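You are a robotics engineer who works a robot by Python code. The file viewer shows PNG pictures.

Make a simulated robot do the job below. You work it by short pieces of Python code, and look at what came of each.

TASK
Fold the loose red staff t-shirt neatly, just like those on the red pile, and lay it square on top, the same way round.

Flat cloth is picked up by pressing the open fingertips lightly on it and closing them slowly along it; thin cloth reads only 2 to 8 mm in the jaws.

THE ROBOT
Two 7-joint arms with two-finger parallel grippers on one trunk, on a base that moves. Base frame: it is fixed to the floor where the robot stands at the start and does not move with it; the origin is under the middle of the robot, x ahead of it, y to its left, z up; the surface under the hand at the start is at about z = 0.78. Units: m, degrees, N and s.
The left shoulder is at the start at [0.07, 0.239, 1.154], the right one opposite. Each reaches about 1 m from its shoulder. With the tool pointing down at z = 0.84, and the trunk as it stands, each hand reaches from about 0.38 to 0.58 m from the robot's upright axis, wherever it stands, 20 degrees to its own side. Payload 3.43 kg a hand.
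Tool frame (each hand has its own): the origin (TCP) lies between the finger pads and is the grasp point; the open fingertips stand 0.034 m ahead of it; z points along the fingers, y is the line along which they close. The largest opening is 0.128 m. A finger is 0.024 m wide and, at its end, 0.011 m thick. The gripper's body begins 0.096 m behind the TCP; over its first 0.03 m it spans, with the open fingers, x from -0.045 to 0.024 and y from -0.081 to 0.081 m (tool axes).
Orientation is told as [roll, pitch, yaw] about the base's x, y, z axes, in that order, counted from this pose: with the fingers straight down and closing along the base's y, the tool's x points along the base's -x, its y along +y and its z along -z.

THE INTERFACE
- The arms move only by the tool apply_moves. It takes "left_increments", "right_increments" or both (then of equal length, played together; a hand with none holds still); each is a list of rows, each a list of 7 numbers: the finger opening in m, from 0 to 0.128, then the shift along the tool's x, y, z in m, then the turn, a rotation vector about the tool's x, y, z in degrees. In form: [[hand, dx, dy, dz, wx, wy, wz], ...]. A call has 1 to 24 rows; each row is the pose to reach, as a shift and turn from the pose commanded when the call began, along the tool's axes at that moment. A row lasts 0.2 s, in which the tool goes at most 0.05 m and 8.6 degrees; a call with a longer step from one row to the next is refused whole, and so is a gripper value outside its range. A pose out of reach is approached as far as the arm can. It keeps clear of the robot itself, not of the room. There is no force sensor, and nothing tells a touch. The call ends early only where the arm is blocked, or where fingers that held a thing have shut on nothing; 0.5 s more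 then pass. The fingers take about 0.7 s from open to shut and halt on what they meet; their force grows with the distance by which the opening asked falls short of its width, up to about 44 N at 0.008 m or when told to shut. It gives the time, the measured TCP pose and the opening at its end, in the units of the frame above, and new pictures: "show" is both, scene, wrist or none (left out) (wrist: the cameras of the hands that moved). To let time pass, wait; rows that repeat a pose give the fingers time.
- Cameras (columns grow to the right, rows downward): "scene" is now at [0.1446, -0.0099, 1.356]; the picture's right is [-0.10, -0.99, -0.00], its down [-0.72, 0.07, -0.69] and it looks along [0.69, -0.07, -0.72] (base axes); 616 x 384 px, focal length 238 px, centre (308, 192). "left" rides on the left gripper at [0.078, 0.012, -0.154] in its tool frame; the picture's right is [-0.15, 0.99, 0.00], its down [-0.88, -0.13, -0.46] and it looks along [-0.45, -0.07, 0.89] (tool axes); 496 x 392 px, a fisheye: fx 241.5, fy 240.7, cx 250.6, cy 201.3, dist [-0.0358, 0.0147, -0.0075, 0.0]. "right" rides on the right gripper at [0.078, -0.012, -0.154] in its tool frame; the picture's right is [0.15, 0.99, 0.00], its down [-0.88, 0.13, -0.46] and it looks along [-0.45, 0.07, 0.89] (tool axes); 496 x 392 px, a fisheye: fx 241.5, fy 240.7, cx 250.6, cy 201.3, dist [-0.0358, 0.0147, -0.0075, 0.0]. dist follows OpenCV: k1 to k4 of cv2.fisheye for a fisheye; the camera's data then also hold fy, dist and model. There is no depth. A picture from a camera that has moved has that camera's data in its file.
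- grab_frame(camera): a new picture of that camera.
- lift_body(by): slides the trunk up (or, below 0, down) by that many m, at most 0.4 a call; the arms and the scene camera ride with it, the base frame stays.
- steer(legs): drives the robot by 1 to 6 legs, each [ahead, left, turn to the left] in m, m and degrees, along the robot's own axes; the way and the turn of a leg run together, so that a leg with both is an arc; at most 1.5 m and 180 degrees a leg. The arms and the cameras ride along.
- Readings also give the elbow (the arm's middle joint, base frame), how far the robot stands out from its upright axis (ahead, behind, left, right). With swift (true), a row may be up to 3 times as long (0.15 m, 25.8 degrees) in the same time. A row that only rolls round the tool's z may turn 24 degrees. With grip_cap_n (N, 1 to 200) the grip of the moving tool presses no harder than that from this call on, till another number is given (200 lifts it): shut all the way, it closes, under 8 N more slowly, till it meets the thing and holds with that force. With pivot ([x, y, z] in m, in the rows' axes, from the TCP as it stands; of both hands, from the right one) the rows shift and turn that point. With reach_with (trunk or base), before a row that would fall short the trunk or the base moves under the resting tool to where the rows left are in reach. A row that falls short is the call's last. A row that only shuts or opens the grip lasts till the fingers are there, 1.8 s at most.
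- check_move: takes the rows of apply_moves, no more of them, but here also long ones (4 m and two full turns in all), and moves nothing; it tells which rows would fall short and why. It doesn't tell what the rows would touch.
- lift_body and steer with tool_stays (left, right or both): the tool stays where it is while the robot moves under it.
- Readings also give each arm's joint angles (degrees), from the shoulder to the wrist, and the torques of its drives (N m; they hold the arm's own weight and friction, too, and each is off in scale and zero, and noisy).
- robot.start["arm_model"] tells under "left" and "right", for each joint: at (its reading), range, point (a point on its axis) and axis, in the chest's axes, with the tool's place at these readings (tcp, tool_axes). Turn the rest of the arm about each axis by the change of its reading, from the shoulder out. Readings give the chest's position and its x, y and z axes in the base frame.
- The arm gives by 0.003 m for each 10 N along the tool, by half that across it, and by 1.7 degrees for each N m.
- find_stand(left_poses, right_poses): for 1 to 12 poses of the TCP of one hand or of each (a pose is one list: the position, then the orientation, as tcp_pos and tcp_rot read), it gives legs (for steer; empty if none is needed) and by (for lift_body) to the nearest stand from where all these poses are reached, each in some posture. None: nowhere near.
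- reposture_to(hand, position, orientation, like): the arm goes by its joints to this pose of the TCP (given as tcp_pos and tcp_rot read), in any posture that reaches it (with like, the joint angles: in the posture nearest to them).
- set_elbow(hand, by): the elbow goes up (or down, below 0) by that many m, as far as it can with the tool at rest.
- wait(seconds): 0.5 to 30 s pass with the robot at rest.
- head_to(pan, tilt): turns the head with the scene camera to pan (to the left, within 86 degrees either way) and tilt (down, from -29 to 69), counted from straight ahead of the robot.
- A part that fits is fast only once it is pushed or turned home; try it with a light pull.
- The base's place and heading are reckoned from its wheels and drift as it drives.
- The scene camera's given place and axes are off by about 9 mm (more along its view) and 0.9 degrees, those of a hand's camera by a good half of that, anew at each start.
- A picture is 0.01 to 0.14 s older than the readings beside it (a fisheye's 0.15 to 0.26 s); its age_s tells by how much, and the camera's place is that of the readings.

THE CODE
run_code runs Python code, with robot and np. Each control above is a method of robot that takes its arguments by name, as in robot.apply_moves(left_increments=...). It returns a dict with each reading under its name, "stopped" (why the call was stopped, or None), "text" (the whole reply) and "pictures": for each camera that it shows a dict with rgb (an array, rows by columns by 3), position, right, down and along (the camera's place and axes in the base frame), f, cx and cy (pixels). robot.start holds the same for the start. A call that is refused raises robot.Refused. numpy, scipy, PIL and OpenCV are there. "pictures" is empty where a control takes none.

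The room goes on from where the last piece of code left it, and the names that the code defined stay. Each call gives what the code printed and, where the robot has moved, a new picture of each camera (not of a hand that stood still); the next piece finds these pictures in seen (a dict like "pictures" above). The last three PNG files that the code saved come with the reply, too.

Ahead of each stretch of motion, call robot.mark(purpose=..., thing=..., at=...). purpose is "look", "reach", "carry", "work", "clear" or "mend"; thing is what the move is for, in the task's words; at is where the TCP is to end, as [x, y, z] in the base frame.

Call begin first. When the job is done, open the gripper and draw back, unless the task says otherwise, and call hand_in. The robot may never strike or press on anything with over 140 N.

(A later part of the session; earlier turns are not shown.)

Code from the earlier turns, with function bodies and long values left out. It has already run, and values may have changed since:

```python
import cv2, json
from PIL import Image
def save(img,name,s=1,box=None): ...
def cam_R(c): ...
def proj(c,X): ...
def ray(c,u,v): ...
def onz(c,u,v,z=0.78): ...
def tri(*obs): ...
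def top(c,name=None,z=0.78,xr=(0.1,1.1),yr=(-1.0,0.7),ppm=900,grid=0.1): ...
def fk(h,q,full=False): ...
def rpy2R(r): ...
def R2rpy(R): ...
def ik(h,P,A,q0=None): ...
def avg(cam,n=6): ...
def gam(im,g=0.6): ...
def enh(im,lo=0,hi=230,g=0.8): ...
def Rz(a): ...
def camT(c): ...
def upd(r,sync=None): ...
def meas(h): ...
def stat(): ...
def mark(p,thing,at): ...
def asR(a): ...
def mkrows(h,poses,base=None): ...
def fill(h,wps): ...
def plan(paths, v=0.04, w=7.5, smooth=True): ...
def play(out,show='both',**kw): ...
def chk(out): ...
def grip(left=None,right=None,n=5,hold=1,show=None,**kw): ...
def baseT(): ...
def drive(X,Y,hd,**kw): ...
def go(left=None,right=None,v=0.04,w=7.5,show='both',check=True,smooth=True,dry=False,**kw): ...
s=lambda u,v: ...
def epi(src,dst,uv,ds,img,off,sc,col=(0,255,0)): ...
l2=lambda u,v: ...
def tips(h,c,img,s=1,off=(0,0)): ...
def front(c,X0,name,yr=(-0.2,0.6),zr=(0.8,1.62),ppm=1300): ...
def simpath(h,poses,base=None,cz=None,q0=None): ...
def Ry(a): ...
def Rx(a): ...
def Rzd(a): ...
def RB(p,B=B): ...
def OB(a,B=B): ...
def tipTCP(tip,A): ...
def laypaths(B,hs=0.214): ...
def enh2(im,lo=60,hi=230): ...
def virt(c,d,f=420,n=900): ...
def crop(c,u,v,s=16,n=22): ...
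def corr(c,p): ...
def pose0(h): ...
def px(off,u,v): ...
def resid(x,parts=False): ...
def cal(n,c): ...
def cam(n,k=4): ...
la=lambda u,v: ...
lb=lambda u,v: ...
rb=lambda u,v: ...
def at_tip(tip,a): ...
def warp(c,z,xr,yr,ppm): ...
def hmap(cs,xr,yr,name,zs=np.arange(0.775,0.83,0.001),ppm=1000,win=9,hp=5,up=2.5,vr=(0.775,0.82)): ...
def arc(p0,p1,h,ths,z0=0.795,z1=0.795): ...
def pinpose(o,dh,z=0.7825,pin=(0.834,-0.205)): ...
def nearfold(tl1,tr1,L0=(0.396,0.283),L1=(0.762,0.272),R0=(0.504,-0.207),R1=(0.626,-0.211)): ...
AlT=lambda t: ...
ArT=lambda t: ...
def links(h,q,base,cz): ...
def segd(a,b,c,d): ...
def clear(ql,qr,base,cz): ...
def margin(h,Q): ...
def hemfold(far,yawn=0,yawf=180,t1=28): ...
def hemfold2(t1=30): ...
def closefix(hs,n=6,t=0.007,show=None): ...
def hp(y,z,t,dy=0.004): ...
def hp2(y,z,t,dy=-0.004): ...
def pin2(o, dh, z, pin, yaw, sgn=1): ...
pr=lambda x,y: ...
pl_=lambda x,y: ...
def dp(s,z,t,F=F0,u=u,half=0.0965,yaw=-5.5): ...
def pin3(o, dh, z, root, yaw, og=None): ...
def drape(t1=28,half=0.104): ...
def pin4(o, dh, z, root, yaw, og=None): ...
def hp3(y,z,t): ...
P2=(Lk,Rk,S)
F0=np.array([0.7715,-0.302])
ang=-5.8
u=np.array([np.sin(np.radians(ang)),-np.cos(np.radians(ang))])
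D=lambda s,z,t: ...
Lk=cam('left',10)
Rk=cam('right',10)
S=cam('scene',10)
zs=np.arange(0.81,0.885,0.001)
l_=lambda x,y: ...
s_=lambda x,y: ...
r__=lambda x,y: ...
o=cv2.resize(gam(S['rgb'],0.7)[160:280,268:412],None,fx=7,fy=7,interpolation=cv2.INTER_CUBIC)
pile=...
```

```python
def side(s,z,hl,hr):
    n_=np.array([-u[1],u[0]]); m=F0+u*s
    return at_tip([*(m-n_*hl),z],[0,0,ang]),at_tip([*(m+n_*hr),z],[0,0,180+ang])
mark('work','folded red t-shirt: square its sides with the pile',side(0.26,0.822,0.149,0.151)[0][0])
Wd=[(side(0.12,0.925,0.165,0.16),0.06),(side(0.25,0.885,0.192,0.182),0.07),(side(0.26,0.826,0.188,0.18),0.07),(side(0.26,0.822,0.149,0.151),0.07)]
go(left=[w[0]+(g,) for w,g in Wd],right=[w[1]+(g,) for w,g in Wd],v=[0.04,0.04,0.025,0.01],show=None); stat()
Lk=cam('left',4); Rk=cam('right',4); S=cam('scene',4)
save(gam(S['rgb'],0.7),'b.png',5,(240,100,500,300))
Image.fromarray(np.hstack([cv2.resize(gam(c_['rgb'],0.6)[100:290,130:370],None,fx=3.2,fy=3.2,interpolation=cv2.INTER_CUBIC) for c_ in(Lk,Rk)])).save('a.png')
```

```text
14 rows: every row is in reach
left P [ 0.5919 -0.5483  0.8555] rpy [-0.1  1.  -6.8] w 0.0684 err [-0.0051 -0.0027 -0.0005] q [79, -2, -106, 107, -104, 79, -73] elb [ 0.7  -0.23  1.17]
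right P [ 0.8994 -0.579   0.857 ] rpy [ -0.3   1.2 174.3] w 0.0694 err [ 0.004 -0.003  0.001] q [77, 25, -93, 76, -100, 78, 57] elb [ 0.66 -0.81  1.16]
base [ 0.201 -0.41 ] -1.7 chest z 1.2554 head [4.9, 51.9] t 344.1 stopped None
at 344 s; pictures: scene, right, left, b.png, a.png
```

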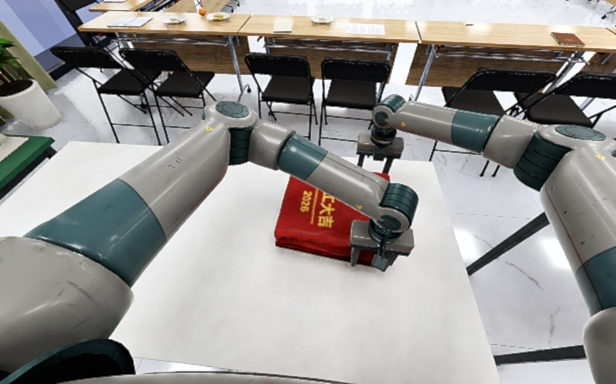

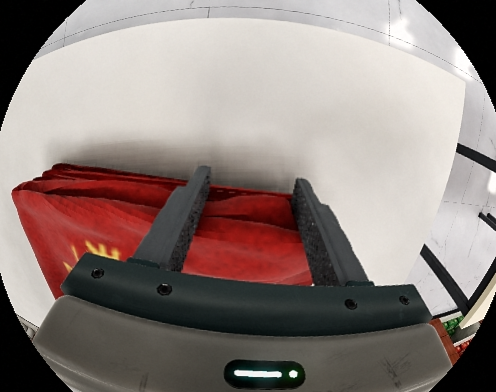

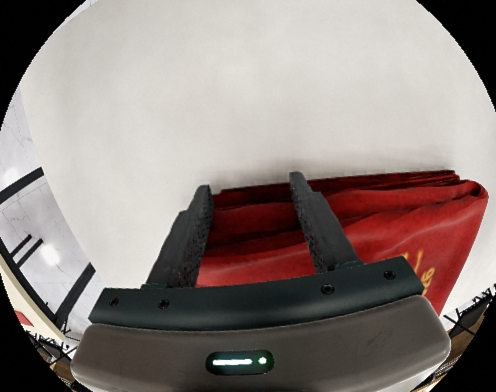

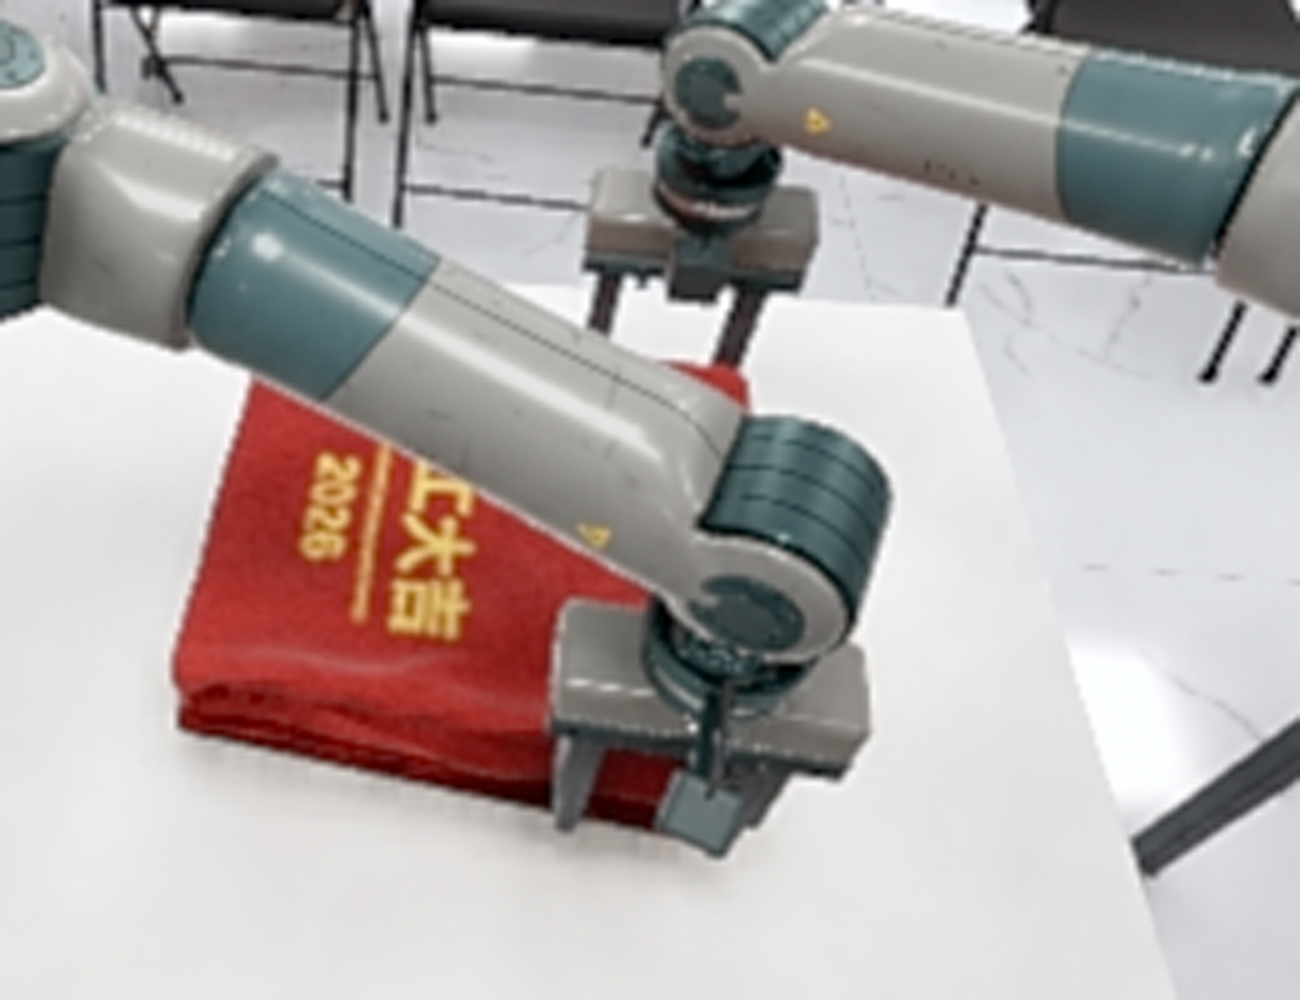

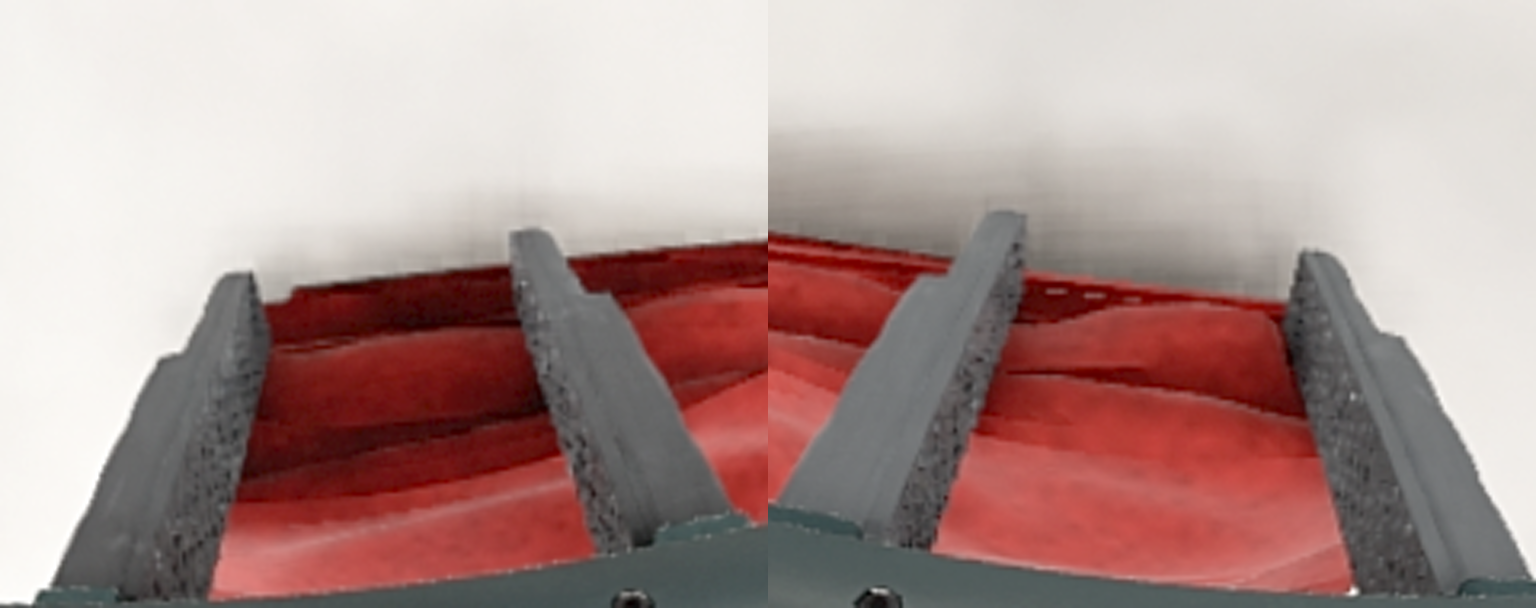

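```python
mark('clear','folded red t-shirt',[0.56,-0.30,1.02])
a1,b1=side(0.26,0.824,0.175,0.175); a2,b2=side(0.255,0.90,0.195,0.18)
go(left=[a1+(0.07,),a2+(0.07,),at_tip([0.56,-0.30,0.99],[0,0,0])+(0.08,)],right=[b1+(0.07,),b2+(0.07,),at_tip([0.80,-0.70,1.0],[0,0,185])+(0.08,)],v=[0.013,0.03,0.04],show=None); stat()
Lk=cam('left',10); Rk=cam('right',10); S=cam('scene',10)
o=cv2.resize(gam(S['rgb'],0.7)[160:280,268:412],None,fx=7,fy=7,interpolation=cv2.INTER_CUBIC)
for z,col in((0.857,(0,255,0)),(0.829,(0,128,255))):
    uv=proj(S,np.c_[pile,np.full(len(pile),z)]); cv2.polylines(o,[((uv-[268,160]+0.5)*7).astype(np.int32)],True,col,1)
Image.fromarray(o).save('a.png')
Image.fromarray(gam(np.hstack([top(c_,z=0.85,xr=(0.56,0.94),yr=(-0.70,-0.25),ppm=1600,grid=0.05) for c_ in(Lk,Rk)]),0.7)).save('b.png')
```

```text
14 rows: left hand would fall short: row 14 (row 14: joint 4 at its end (1 is at the shoulder); short by 0.008 m and 0.0 degrees; the last pose is in reach with the trunk moved by -0.05 m; with reach_with the robot looks for a place from which the rows are in reach)
Traceback (most recent call last):
  File "code126", line 3, in <module>
    go(left=[a1+(0.07,),a2+(0.07,),at_tip([0.56,-0.30,0.99],[0,0,0])+(0.08,)],right=[b1+(0.07,),b2+(0.07,),at_tip([0.80,-0.70,1.0],[0,0,185])+(0.08,)],v=[0.013,0.03,0.04],show=None); stat()
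    ~~^^^^^^^^^^^^^^^^^^^^^^^^^^^^^^^^^^^^^^^^^^^^^^^^^^^^^^^^^^^^^^^^^^^^^^^^^^^^^^^^^^^^^^^^^^^^^^^^^^^^^^^^^^^^^^^^^^^^^^^^^^^^^^^^^^^^^^^^^^^^^^^^^^^^^^^^^^^^^^^^^^^^^^^^^^^^^^^
  File "code12", line 6, in go
    raise RuntimeError('NOT MOVED')
RuntimeError: NOT MOVED
at 344 s; pictures: scene
```

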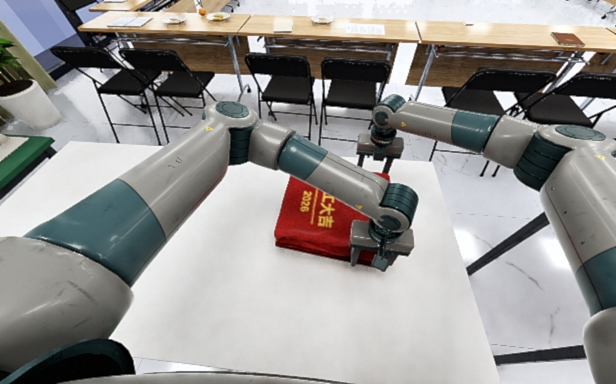

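```python
go(left=[a1+(0.07,),a2+(0.07,),at_tip([0.63,-0.25,1.0],[0,0,0])+(0.08,)],right=[b1+(0.07,),b2+(0.07,),at_tip([0.78,-0.70,1.02],[0,0,190])+(0.08,)],v=[0.013,0.03,0.04],show=None); stat()
Lk=cam('left',10); Rk=cam('right',10); S=cam('scene',10)
o=cv2.resize(gam(S['rgb'],0.7)[160:280,268:412],None,fx=7,fy=7,interpolation=cv2.INTER_CUBIC)
for z,col in((0.857,(0,255,0)),(0.829,(0,128,255))):
    uv=proj(S,np.c_[pile,np.full(len(pile),z)]); cv2.polylines(o,[((uv-[268,160]+0.5)*7).astype(np.int32)],True,col,1)
Image.fromarray(o).save('a.png')
Image.fromarray(gam(np.hstack([top(c_,z=0.85,xr=(0.56,0.94),yr=(-0.70,-0.25),ppm=1600,grid=0.05) for c_ in(Lk,Rk)]),0.7)).save('b.png')
```

```text
17 rows: every row is in reach
left P [ 0.6301 -0.2513  1.0339] rpy [0.1 0.  0.1] w 0.0801 err [ 0.0001 -0.0013 -0.0001] q [95, 43, -92, 136, -87, 88, -85] elb [0.62 0.09 1.28]
right P [ 0.7797 -0.7018  1.0538] rpy [ 1.0e-01  0.0e+00 -1.7e+02] w 0.0785 err [-0.0003 -0.0018 -0.0002] q [92, 50, -87, 108, -88, 94, 47] elb [ 0.56 -0.96  1.27]
base [ 0.201 -0.41 ] -1.7 chest z 1.2543 head [4.9, 51.9] t 348.9 stopped None
at 349 s; pictures: scene, right, left, a.png, b.png
```

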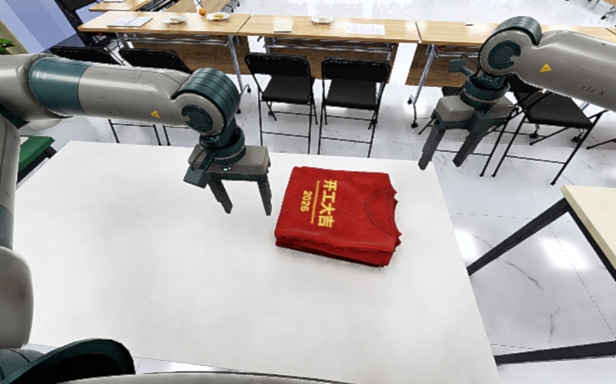

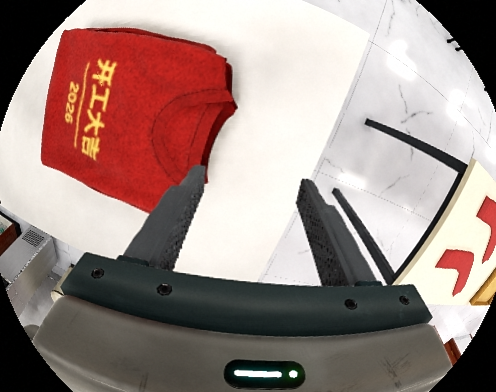

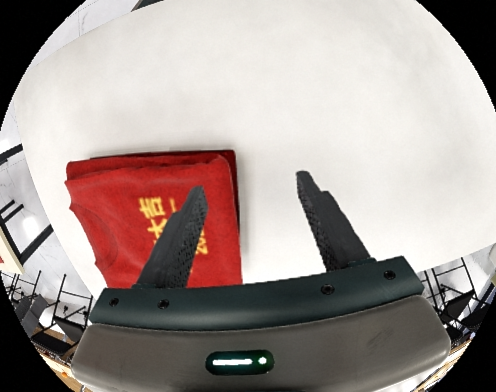

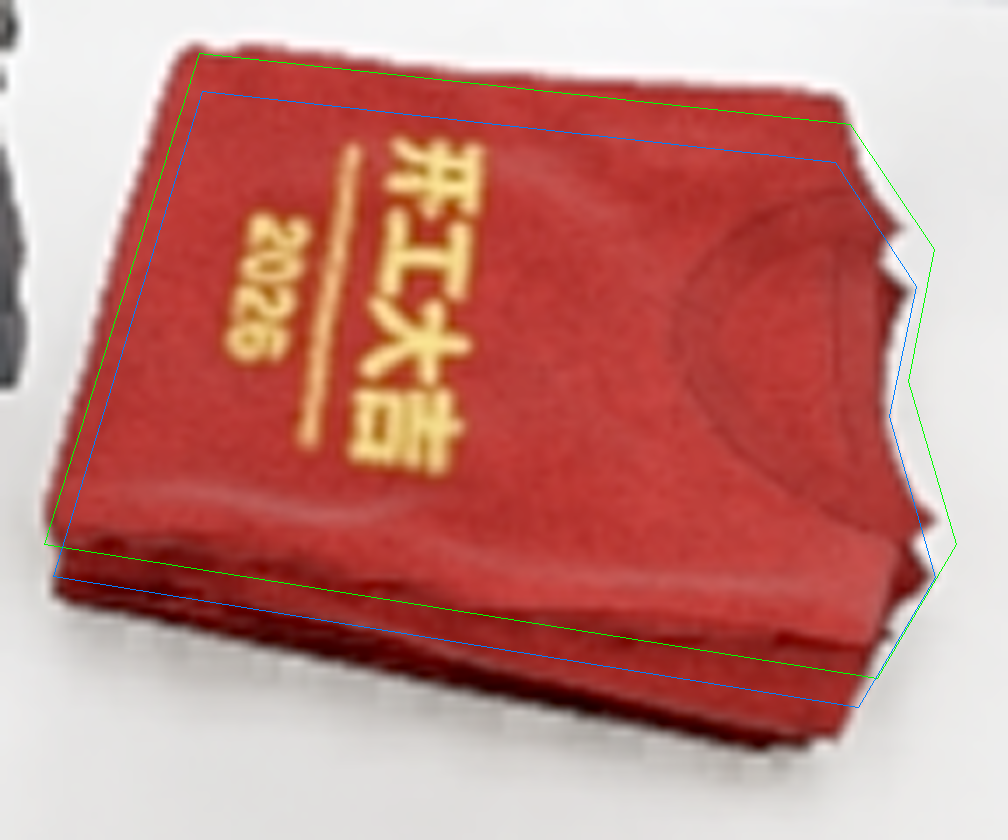

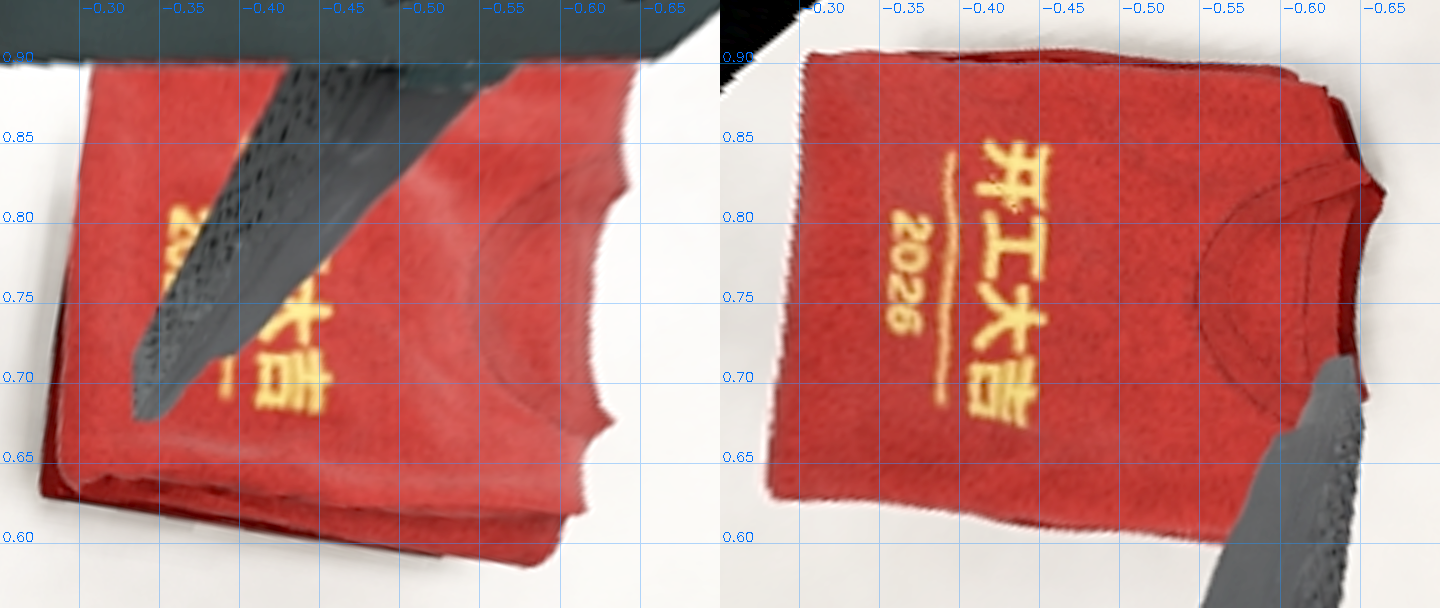

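```python
def tp(c_,z,X,Y):
    uv=proj(c_,np.array([[X,Y,z]]))[0]; return (c_,uv[0],uv[1])
s7=lambda x,y:(S,268+x/7-0.5,160+y/7-0.5)
print('near hem corner',tri(s7(838,738),tp(Lk,0.85,0.586,-0.59)))
print('near shoulder',tri(s7(872,645),tp(Lk,0.85,0.62,-0.615)))
print('far shoulder',tri(s7(842,97),tp(Rk,0.85,0.885,-0.629)))
print('far fold',tri(s7(185,46),tp(Rk,0.85,0.907,-0.304)))
print('near fold',tri(s7(46,520),tp(Rk,0.85,0.63,-0.28),tp(Lk,0.85,0.64,-0.29)))
print('pile tips',onz(*s7(935,578),0.821).round(3),onz(*s7(908,292),0.821).round(3))
save(gam(Rk['rgb'],0.7),'a.png',5,(30,15,250,225))
```

```text
near hem corner (array([ 0.5852, -0.5932,  0.8459]), array([0.0015, 0.0015]))
near shoulder (array([ 0.6175, -0.6072,  0.8564]), array([0.0011, 0.0011]))
far shoulder (array([ 0.8846, -0.6295,  0.8661]), array([0.0019, 0.0019]))
far fold (array([ 0.9053, -0.3161,  0.8614]), array([0., 0.]))
near fold (array([ 0.6392, -0.2904,  0.8625]), array([0.005 , 0.0033, 0.0034]))
pile tips [ 0.664 -0.648  0.821] [ 0.808 -0.659  0.821]
at 349 s; pictures: a.png
```

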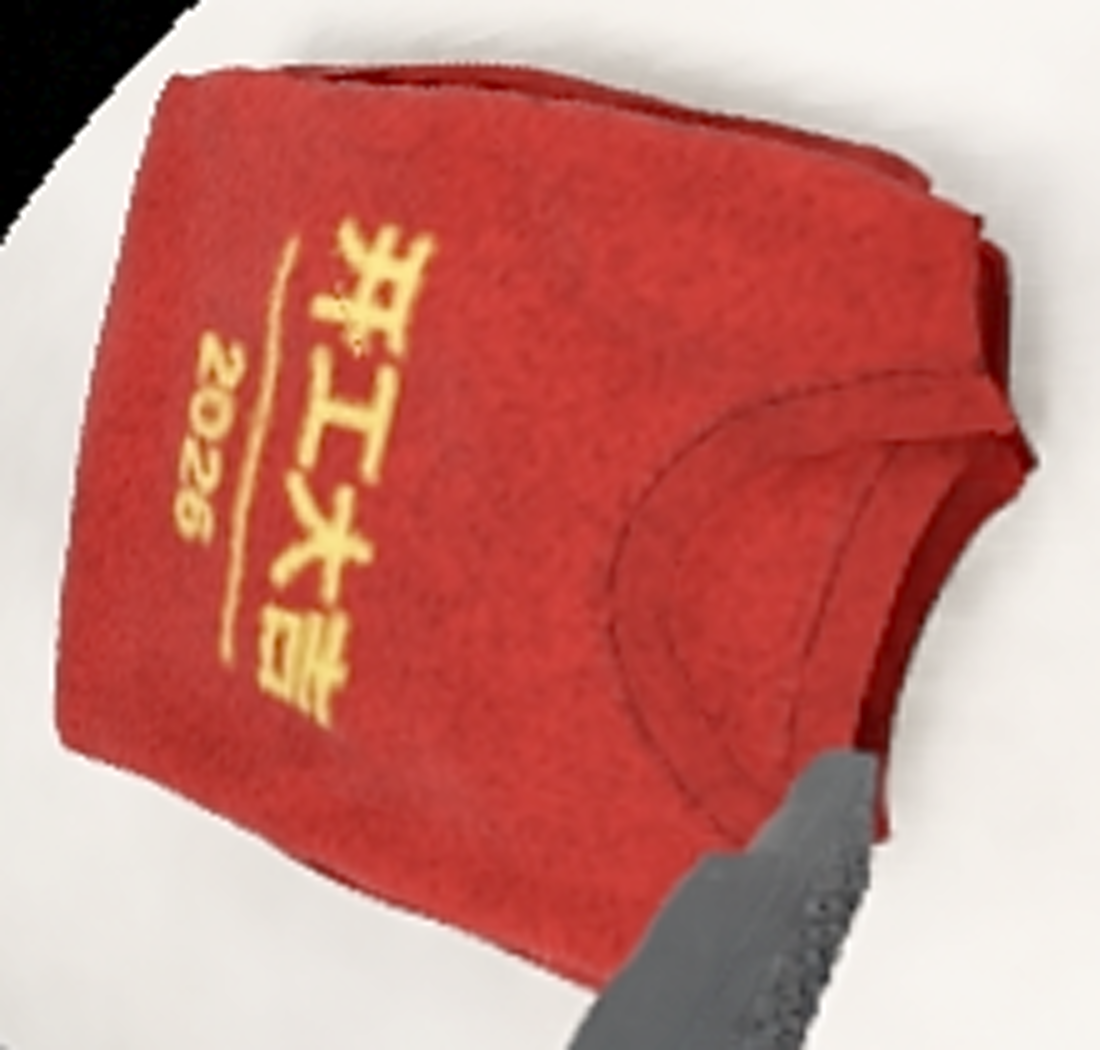

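Request:
hand_in()

```text
Handed in.
```

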